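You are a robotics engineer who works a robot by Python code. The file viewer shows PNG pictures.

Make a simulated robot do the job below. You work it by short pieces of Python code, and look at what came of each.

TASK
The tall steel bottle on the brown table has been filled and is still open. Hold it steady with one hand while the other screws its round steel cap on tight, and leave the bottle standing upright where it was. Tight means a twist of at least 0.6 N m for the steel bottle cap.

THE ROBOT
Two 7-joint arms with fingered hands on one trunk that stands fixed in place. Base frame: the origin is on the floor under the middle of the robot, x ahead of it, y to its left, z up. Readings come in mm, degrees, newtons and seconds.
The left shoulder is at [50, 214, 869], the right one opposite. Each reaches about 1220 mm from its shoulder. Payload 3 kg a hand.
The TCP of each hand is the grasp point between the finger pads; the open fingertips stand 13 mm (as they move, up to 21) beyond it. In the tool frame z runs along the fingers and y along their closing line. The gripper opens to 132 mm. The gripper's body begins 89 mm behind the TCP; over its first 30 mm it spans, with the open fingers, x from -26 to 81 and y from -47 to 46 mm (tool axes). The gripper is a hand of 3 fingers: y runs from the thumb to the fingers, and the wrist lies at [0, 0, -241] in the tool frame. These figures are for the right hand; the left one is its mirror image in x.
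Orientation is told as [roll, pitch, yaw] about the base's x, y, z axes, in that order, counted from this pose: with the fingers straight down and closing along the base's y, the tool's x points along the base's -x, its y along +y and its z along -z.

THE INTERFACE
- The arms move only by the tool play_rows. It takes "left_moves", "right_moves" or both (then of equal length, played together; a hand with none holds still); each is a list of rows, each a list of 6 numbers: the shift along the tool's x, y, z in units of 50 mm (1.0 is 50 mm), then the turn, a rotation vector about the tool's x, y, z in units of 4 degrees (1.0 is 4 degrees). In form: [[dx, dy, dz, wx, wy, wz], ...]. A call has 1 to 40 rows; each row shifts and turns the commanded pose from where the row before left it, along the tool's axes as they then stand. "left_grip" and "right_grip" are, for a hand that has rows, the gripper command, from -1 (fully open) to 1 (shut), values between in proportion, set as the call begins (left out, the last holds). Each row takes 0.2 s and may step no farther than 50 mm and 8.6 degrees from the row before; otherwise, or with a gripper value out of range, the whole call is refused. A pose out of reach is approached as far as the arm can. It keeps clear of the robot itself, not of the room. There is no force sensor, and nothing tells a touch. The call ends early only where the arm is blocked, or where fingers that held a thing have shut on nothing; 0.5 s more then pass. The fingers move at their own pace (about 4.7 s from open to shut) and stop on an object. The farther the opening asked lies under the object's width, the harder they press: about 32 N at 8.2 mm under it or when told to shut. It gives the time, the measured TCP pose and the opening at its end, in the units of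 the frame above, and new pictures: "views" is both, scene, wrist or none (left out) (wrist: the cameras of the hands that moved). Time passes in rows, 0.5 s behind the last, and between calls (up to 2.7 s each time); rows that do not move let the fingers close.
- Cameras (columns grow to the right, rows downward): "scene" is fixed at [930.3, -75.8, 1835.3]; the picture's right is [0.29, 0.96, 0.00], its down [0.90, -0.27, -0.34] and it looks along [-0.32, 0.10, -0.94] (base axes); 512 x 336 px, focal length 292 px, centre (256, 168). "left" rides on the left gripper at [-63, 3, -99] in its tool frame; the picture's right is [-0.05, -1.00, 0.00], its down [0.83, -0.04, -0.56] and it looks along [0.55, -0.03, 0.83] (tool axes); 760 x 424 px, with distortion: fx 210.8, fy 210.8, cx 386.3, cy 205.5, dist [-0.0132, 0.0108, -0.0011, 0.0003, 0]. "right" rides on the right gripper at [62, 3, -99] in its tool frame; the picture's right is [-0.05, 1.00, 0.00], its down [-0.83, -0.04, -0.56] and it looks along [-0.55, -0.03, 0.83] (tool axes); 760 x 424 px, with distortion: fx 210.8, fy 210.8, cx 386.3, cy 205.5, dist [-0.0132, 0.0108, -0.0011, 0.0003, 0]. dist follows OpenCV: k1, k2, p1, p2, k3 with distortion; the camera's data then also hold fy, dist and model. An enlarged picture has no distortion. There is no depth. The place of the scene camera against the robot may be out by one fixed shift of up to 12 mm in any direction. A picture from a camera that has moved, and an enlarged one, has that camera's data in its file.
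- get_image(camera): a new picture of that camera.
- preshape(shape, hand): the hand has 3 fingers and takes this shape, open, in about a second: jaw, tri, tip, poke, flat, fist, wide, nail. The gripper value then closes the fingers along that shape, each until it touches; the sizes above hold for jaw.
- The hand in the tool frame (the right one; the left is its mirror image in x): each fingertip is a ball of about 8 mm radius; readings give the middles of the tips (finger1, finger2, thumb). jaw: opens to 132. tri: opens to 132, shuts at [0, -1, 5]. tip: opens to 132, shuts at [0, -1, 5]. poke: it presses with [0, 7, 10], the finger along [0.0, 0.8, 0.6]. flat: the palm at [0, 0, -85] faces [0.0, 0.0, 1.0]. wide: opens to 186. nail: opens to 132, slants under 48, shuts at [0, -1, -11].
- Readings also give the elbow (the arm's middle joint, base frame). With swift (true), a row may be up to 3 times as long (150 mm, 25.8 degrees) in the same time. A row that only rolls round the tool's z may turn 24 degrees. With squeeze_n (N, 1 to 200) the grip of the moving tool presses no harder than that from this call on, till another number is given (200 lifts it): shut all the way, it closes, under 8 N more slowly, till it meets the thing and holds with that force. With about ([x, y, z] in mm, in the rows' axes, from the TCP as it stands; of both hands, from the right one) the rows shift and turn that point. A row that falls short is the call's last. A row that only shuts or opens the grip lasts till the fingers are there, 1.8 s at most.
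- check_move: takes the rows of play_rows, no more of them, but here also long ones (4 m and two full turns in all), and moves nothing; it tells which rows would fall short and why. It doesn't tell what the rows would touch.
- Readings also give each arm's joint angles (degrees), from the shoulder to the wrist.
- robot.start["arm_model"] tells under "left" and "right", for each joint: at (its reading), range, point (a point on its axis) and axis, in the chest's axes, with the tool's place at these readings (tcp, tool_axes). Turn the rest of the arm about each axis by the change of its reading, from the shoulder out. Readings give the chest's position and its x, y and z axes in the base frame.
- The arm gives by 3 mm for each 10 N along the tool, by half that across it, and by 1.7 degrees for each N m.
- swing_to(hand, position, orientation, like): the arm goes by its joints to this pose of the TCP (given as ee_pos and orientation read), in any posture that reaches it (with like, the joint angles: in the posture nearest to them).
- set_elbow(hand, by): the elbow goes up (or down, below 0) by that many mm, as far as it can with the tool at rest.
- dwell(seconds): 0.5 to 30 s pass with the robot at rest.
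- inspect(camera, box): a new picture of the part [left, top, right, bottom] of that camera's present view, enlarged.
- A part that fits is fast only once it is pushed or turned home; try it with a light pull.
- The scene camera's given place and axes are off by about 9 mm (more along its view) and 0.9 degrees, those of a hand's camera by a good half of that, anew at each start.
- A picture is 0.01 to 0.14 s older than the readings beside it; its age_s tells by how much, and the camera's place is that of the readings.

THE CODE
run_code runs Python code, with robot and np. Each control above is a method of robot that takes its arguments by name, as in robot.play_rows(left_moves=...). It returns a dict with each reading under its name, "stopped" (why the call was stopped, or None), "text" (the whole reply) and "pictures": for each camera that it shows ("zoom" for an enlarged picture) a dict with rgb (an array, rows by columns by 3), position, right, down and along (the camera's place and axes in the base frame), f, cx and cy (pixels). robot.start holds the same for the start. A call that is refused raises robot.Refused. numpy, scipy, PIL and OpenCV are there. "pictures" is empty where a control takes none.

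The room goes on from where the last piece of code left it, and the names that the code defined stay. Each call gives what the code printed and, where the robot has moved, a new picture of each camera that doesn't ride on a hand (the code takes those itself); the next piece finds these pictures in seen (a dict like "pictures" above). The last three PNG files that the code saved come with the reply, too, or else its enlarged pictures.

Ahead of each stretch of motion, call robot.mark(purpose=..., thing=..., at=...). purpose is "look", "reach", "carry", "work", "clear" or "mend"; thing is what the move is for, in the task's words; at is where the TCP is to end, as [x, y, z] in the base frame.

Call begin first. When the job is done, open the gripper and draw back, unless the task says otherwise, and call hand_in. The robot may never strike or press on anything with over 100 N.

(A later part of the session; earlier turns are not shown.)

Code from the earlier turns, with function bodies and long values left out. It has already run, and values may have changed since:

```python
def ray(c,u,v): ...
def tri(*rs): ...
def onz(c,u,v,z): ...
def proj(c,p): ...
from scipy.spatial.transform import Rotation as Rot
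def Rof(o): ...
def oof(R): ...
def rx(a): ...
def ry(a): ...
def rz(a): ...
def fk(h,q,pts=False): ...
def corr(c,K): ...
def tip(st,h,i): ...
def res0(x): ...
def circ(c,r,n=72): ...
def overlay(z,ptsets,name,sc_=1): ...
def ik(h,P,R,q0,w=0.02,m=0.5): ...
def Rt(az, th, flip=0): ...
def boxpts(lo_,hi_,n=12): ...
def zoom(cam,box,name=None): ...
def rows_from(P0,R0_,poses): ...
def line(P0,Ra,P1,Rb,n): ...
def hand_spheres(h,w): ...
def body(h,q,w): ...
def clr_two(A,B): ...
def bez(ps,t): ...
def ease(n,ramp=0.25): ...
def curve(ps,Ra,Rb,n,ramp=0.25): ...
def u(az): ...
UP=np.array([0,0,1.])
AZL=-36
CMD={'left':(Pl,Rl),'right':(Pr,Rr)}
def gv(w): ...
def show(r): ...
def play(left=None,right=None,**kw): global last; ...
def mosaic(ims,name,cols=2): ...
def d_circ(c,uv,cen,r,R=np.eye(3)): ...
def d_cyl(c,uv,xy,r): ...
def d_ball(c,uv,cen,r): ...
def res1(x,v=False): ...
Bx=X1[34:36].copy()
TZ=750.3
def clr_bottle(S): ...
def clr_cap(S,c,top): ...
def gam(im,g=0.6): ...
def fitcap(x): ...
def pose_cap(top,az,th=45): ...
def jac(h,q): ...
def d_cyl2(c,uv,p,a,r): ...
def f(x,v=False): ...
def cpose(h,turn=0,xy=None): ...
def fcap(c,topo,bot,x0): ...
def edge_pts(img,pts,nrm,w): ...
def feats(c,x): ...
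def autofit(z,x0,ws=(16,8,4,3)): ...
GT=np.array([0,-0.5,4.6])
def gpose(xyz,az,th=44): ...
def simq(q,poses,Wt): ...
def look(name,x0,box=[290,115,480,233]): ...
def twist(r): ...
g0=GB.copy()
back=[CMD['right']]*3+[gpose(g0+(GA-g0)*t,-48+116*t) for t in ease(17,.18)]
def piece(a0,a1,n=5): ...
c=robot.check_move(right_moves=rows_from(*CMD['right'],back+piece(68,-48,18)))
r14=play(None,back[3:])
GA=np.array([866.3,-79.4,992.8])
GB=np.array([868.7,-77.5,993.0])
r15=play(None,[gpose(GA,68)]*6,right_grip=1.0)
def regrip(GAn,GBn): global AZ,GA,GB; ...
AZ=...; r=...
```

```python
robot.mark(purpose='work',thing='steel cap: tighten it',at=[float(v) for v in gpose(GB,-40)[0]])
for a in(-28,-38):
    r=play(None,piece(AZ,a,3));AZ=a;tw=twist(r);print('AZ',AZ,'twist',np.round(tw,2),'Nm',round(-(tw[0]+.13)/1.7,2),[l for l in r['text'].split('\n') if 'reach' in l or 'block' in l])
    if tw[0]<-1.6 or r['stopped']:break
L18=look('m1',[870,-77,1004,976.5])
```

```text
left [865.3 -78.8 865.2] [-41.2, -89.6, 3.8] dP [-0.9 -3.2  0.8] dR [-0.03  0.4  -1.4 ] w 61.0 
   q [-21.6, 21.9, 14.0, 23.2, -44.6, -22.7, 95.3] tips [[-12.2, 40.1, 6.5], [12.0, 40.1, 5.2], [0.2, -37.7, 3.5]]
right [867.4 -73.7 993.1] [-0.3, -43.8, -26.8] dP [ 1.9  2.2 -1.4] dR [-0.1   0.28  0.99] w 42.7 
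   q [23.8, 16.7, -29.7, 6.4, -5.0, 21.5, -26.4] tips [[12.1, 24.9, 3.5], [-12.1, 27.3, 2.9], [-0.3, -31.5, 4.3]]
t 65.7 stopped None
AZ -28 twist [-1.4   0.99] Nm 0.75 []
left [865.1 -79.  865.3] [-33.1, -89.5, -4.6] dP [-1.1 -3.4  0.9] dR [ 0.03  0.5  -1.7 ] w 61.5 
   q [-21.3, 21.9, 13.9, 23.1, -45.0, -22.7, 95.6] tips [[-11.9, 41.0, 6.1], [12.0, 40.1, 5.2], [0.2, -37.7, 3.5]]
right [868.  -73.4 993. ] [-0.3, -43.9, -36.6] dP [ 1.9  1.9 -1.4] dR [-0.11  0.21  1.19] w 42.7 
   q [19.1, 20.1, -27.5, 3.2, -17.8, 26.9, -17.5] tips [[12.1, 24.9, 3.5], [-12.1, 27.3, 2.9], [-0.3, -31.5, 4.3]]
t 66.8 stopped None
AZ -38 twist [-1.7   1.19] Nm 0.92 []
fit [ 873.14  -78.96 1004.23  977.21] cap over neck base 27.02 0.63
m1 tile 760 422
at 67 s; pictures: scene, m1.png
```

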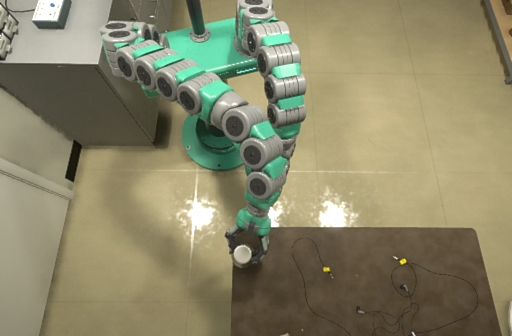

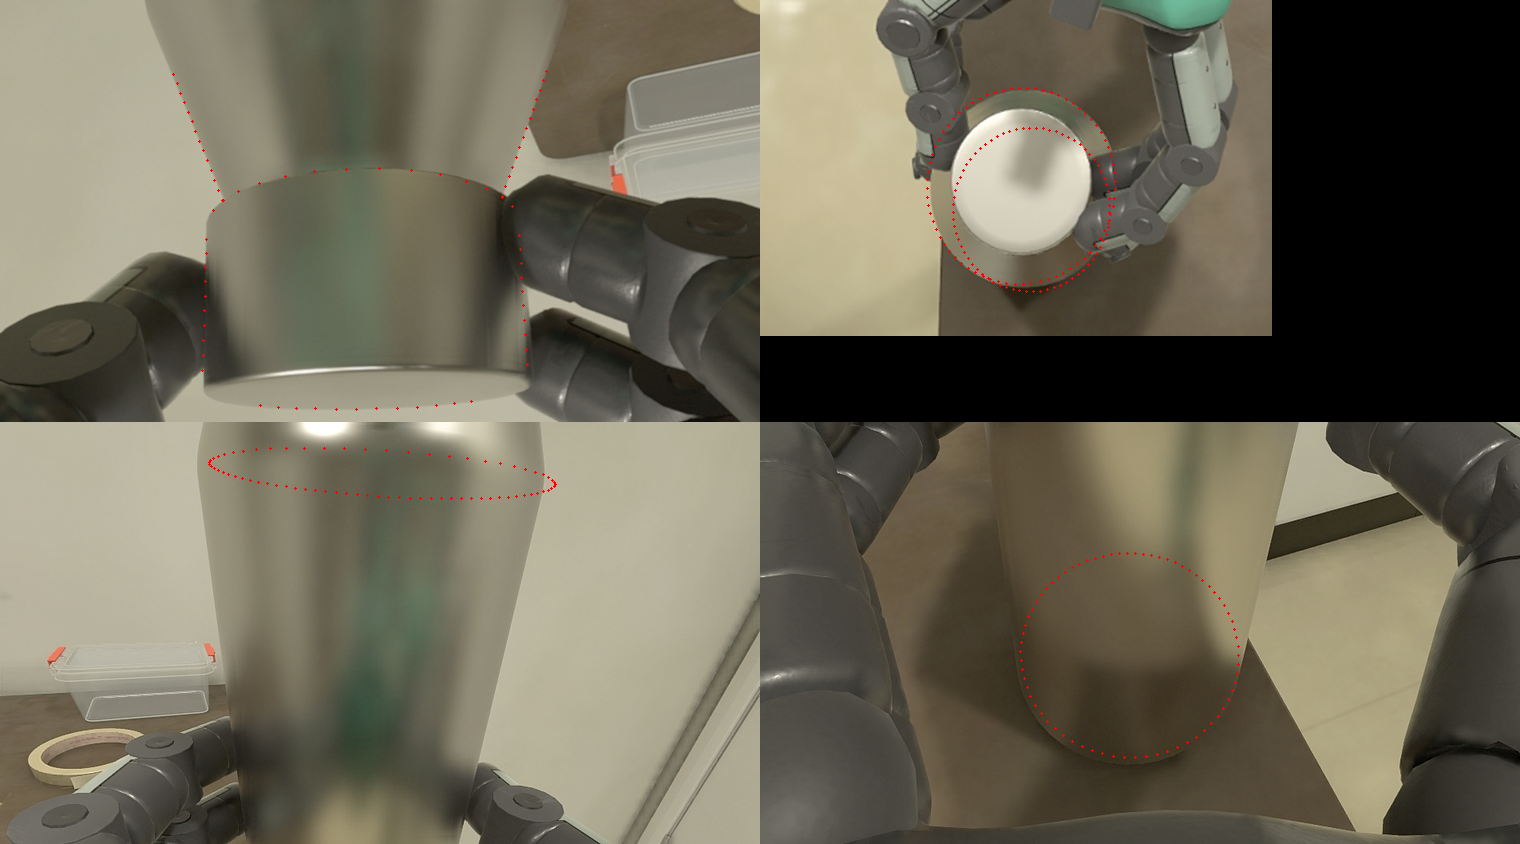

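```python
r=play(None,piece(AZ,-46,3));AZ=-46;tw=twist(r);print('twist',np.round(tw,2),'Nm',round(-(tw[0]+.13)/1.7,2),round((tw[1]+.1)/1.7,2),[l for l in r['text'].split('\n') if 'reach' in l or 'block' in l])
rT=r
L19=look('m1',[872,-79,1004,977])
```

```text
left [866.  -78.8 865.7] [4.0, -89.8, -41.0] dP [-0.2 -3.2  1.3] dR [ 0.13  0.15 -1.  ] w 61.6 
   q [-22.0, 21.8, 14.2, 23.2, -44.0, -22.7, 94.5] tips [[-12.1, 40.8, 5.5], [12.0, 39.8, 5.2], [0.2, -37.7, 3.5]]
right [867.5 -73.2 993.5] [0.1, -43.8, -45.4] dP [ 0.9  1.7 -0.8] dR [0.19 0.09 0.67] w 41.5 
   q [12.2, 23.0, -24.0, 0.6, -27.7, 31.1, -13.3] tips [[12.2, 22.9, 1.9], [-11.8, 28.6, 4.9], [0.0, -29.7, 4.5]]
t 68.1 stopped None
twist [-1.    0.67] Nm 0.51 0.45 []
fit [ 875.93  -84.11 1003.05  977.11] cap over neck base 25.95 0.83
m1 tile 760 422
at 68 s; pictures: scene, m1.png
```

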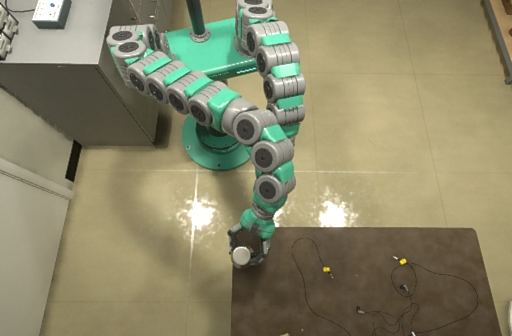

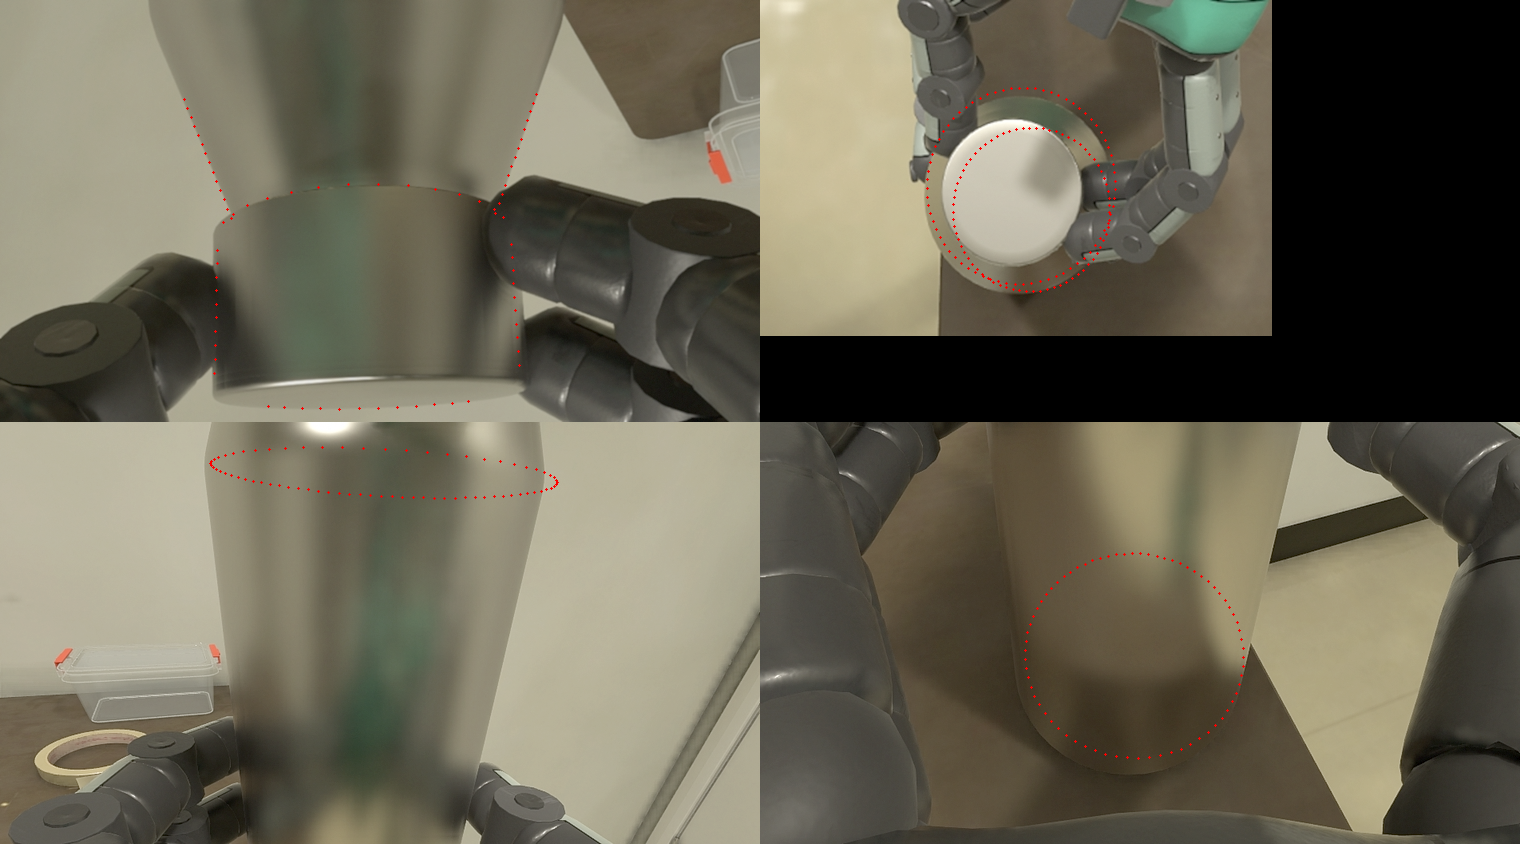

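```python
robot.mark(purpose='clear',thing='steel cap',at=[float(v) for v in CMD['right'][0]])
r20=play(None,[CMD['right']],right_grip=gv(76))
L20=look('m1',[872,-80,1003,976])
print(overlay(L20[1],[circ([*Bx,940],34.86),circ([*Bx,1003.5],24.2)],'m2',2).shape)
```

```text
left [864.4 -77.9 865.5] [-1.4, -89.7, -34.6] dP [-1.8 -2.3  1.1] dR [ 0.17  0.25 -0.  ] w 60.6 
   q [-22.5, 21.7, 14.6, 23.4, -43.1, -22.7, 93.6] tips [[-10.9, 39.0, 4.9], [11.3, 38.8, 5.1], [-0.1, -39.3, 4.1]]
right [868.2 -74.3 994.2] [0.1, -43.9, -46.2] dP [ 1.6  0.6 -0.1] dR [ 0.12  0.02 -0.13] w 75.7 
   q [11.6, 23.2, -23.8, 0.4, -28.5, 31.3, -12.9] tips [[12.7, 45.4, 5.2], [-12.2, 43.8, 5.8], [0.4, -47.9, 4.1]]
t 69.4 stopped None
fit [ 872.    -81.43 1004.09  976.9 ] cap over neck base 27.19 0.94
m1 tile 760 422
(672, 1024, 3)
at 69 s; pictures: scene, m1.png, m2.png
```

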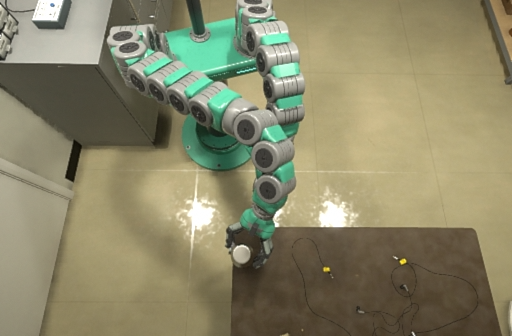

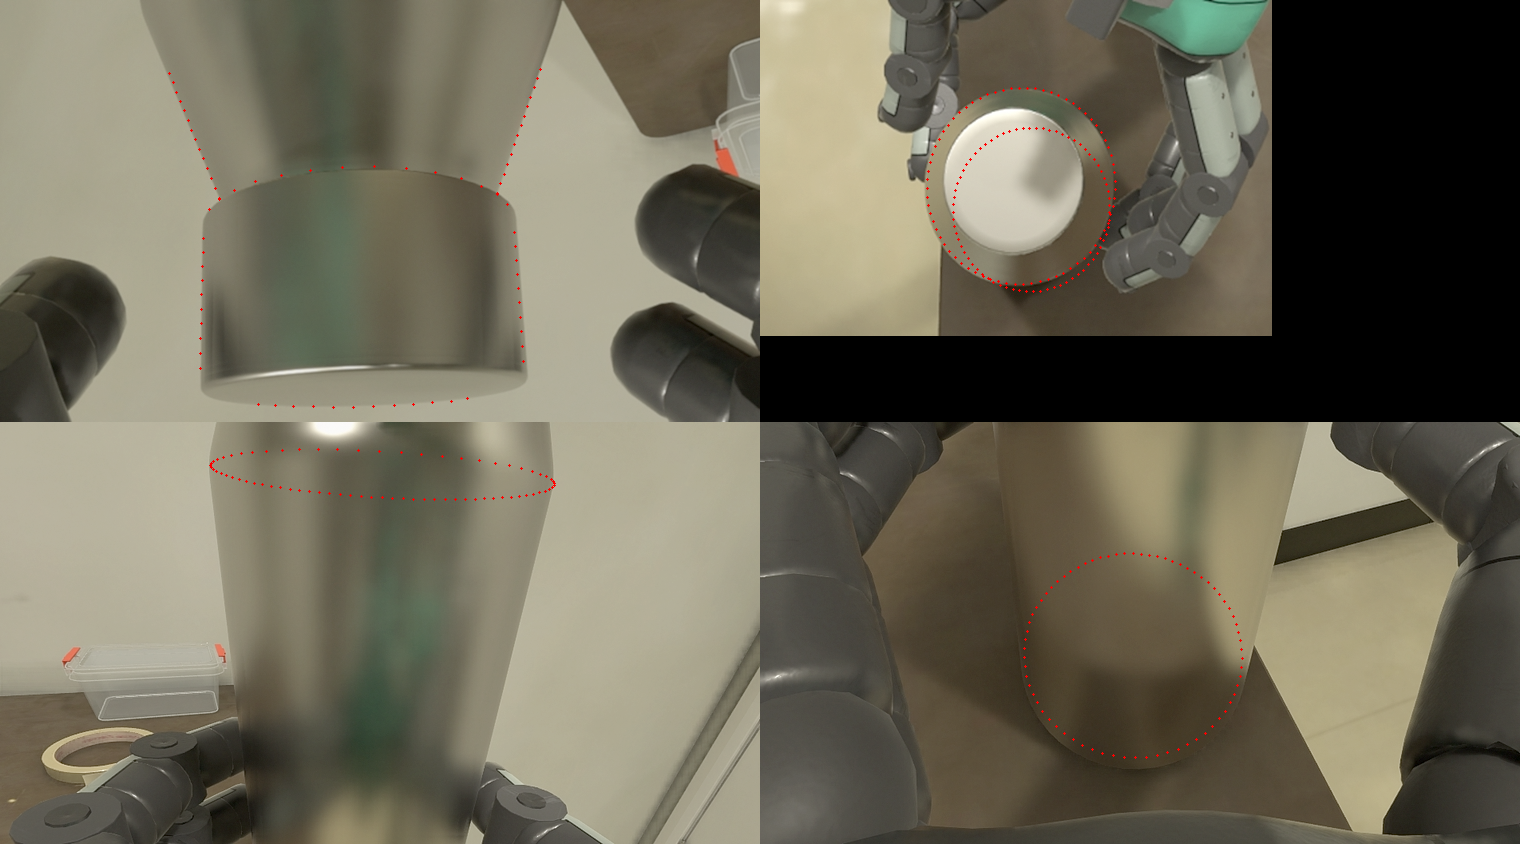

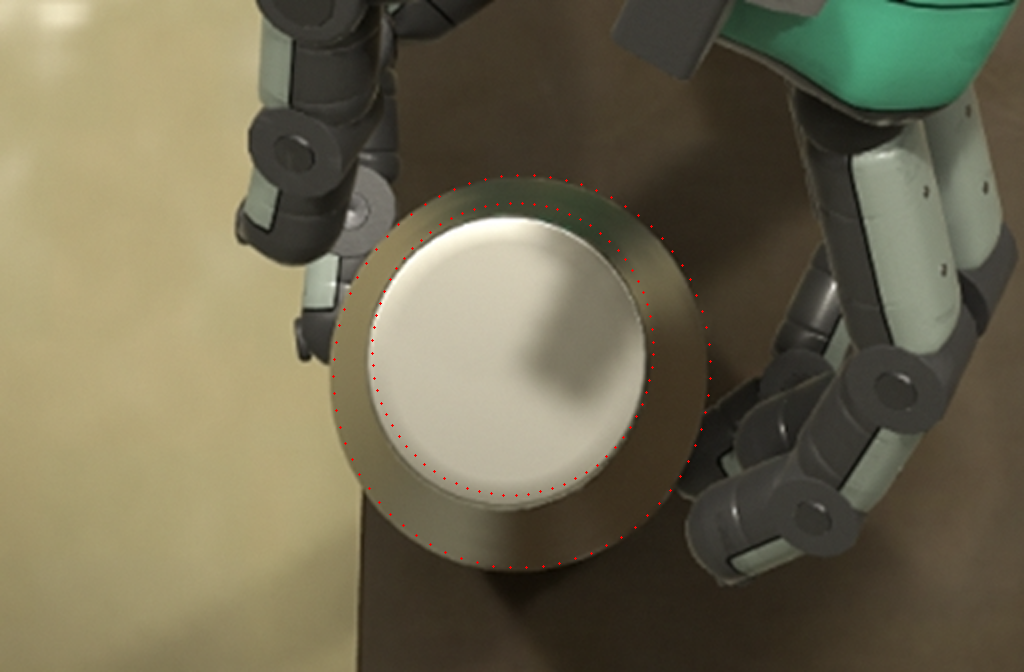

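```python
Pc,Rc=CMD['right'];Pe=np.array([775,-130,1095.]);Re=Rt(-10,44)
pr=curve([Pc,Pc-Rc[:,2]*45+15*UP,Pc-Rc[:,2]*85+20*UP,Pe],Rc,Re,14,.35)
Plc,Rlc=CMD['left'];Ple=Plc-125*u(AZL)+25*UP
pl=[CMD['left']]*6+curve([Plc,Plc-70*u(AZL),Ple],Rlc,Rlc,8,.35)
qr=r20['right_joint angles'];ql=r20['left_joint angles'];cl=[]
for i,((p,r_),(p2,r2)) in enumerate(zip(pr,pl)):
    qr,e=ik('right',p,r_,qr);ql,e2=ik('left',p2,r2,ql);A=body('right',qr,76);B=body('left',ql,105)
    cl.append([clr_cap(A,np.array([870,-80.5]),1005),clr_bottle(B),clr_two(A,B)])
print(np.round(cl).T)
c=robot.check_move(left_moves=rows_from(*CMD['left'],pl),right_moves=rows_from(*CMD['right'],pr));print(c['text'])
if 'every row is in reach' in c['text'] and np.min(cl)>8 and np.min(cl,0)[2]>30:
    robot.mark(purpose='clear',thing='steel bottle and its cap',at=[float(v) for v in Pe])
    r21=play(pl,pr,left_grip=gv(120),right_grip=gv(100),views='wrist')
    n1=zoom('left',[320,150,470,260]);n2=zoom('scene',[213,236,277,276])
    mosaic([gam(overlay(c,[circ([*Bx,TZ+3],34.86),circ([*Bx,940],34.86),circ([*Bx,1003.5],24.2)],None),.7) for c in(n1,n2)],'m1')
```

```text
[[ 11.  11.  11.  14.  26.  42.  52.  60.  67.  74.  80.  85.  88.  90.]
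 [ 15.  15.  15.  15.  15.  15.  14.  16.  23.  38.  57.  74.  85.  89.]
 [ 65.  70.  78.  91. 100. 104. 110. 120. 134. 149. 165. 178. 179. 179.]]
every row is in reach
left fingertips at the last pose, as now bent (base frame): [[793.0, 25.0, 902.0], [792.0, 25.0, 878.0], [746.0, -38.0, 890.0]]
right fingertips at the last pose, as now bent (base frame): [[779.0, -84.0, 1083.0], [796.0, -87.0, 1099.0], [770.0, -178.0, 1091.0]]
left [766.   -3.7 890.7] [14.7, -89.8, -50.9] dP [ 1.  -1.5  1.3] dR [ 0.15  0.13 -0.2 ] w 120.4 
   q [-7.4, 18.0, 13.7, 30.9, -50.1, -25.9, 79.5] tips [[-11.7, 67.0, 6.2], [12.0, 67.9, 5.2], [0.5, -69.2, 4.3]]
right [ 776.4 -128.5 1096. ] [0.0, -43.9, -10.2] dP [1.4 1.5 1. ] dR [ 0.02  0.1  -0.2 ] w 97.1 
   q [16.8, 5.3, -25.6, 19.2, 45.0, 13.0, -83.9] tips [[12.0, 57.9, 5.1], [-12.7, 57.8, 5.0], [0.3, -58.0, 4.5]]
t 72.9 stopped None
m1 tile 760 422
at 73 s; pictures: scene, right.png, left.png, m1.png
```

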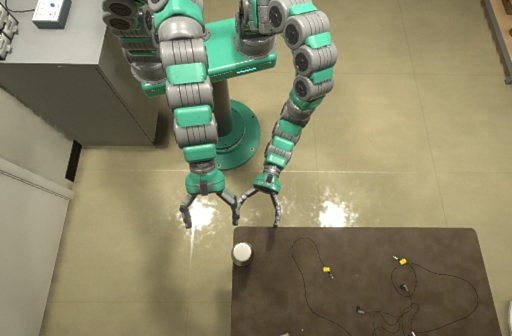

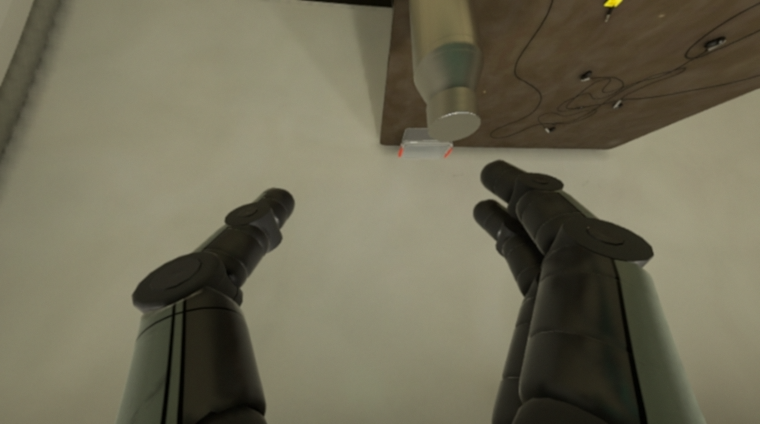

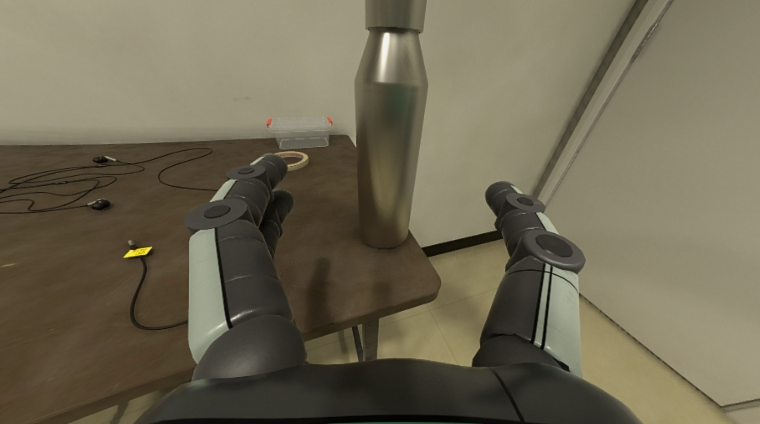

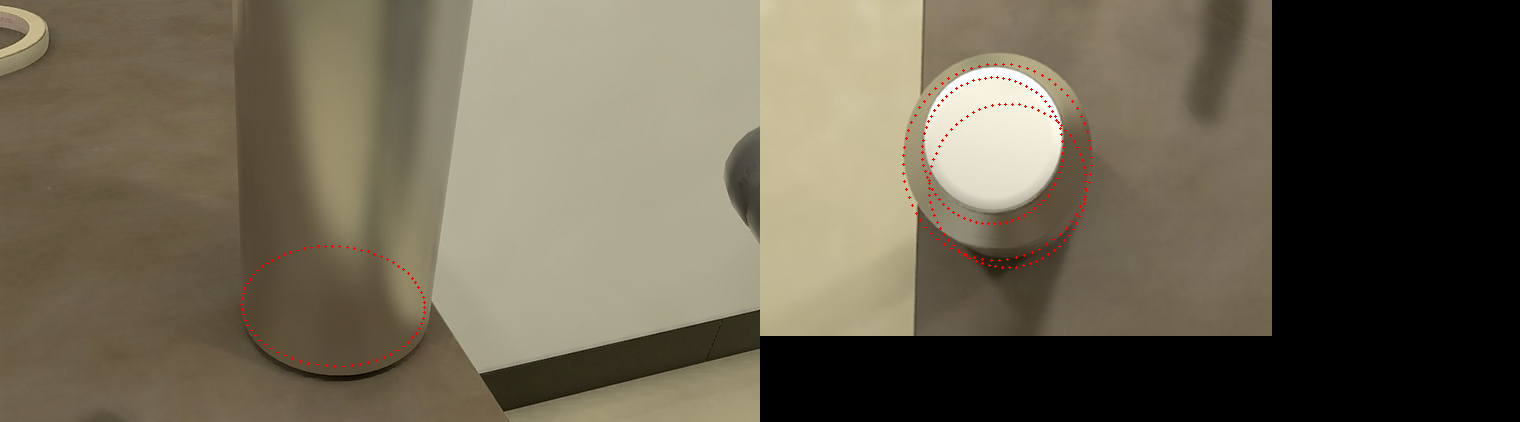

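Request:
hand_in()

```text
Handed in.
```

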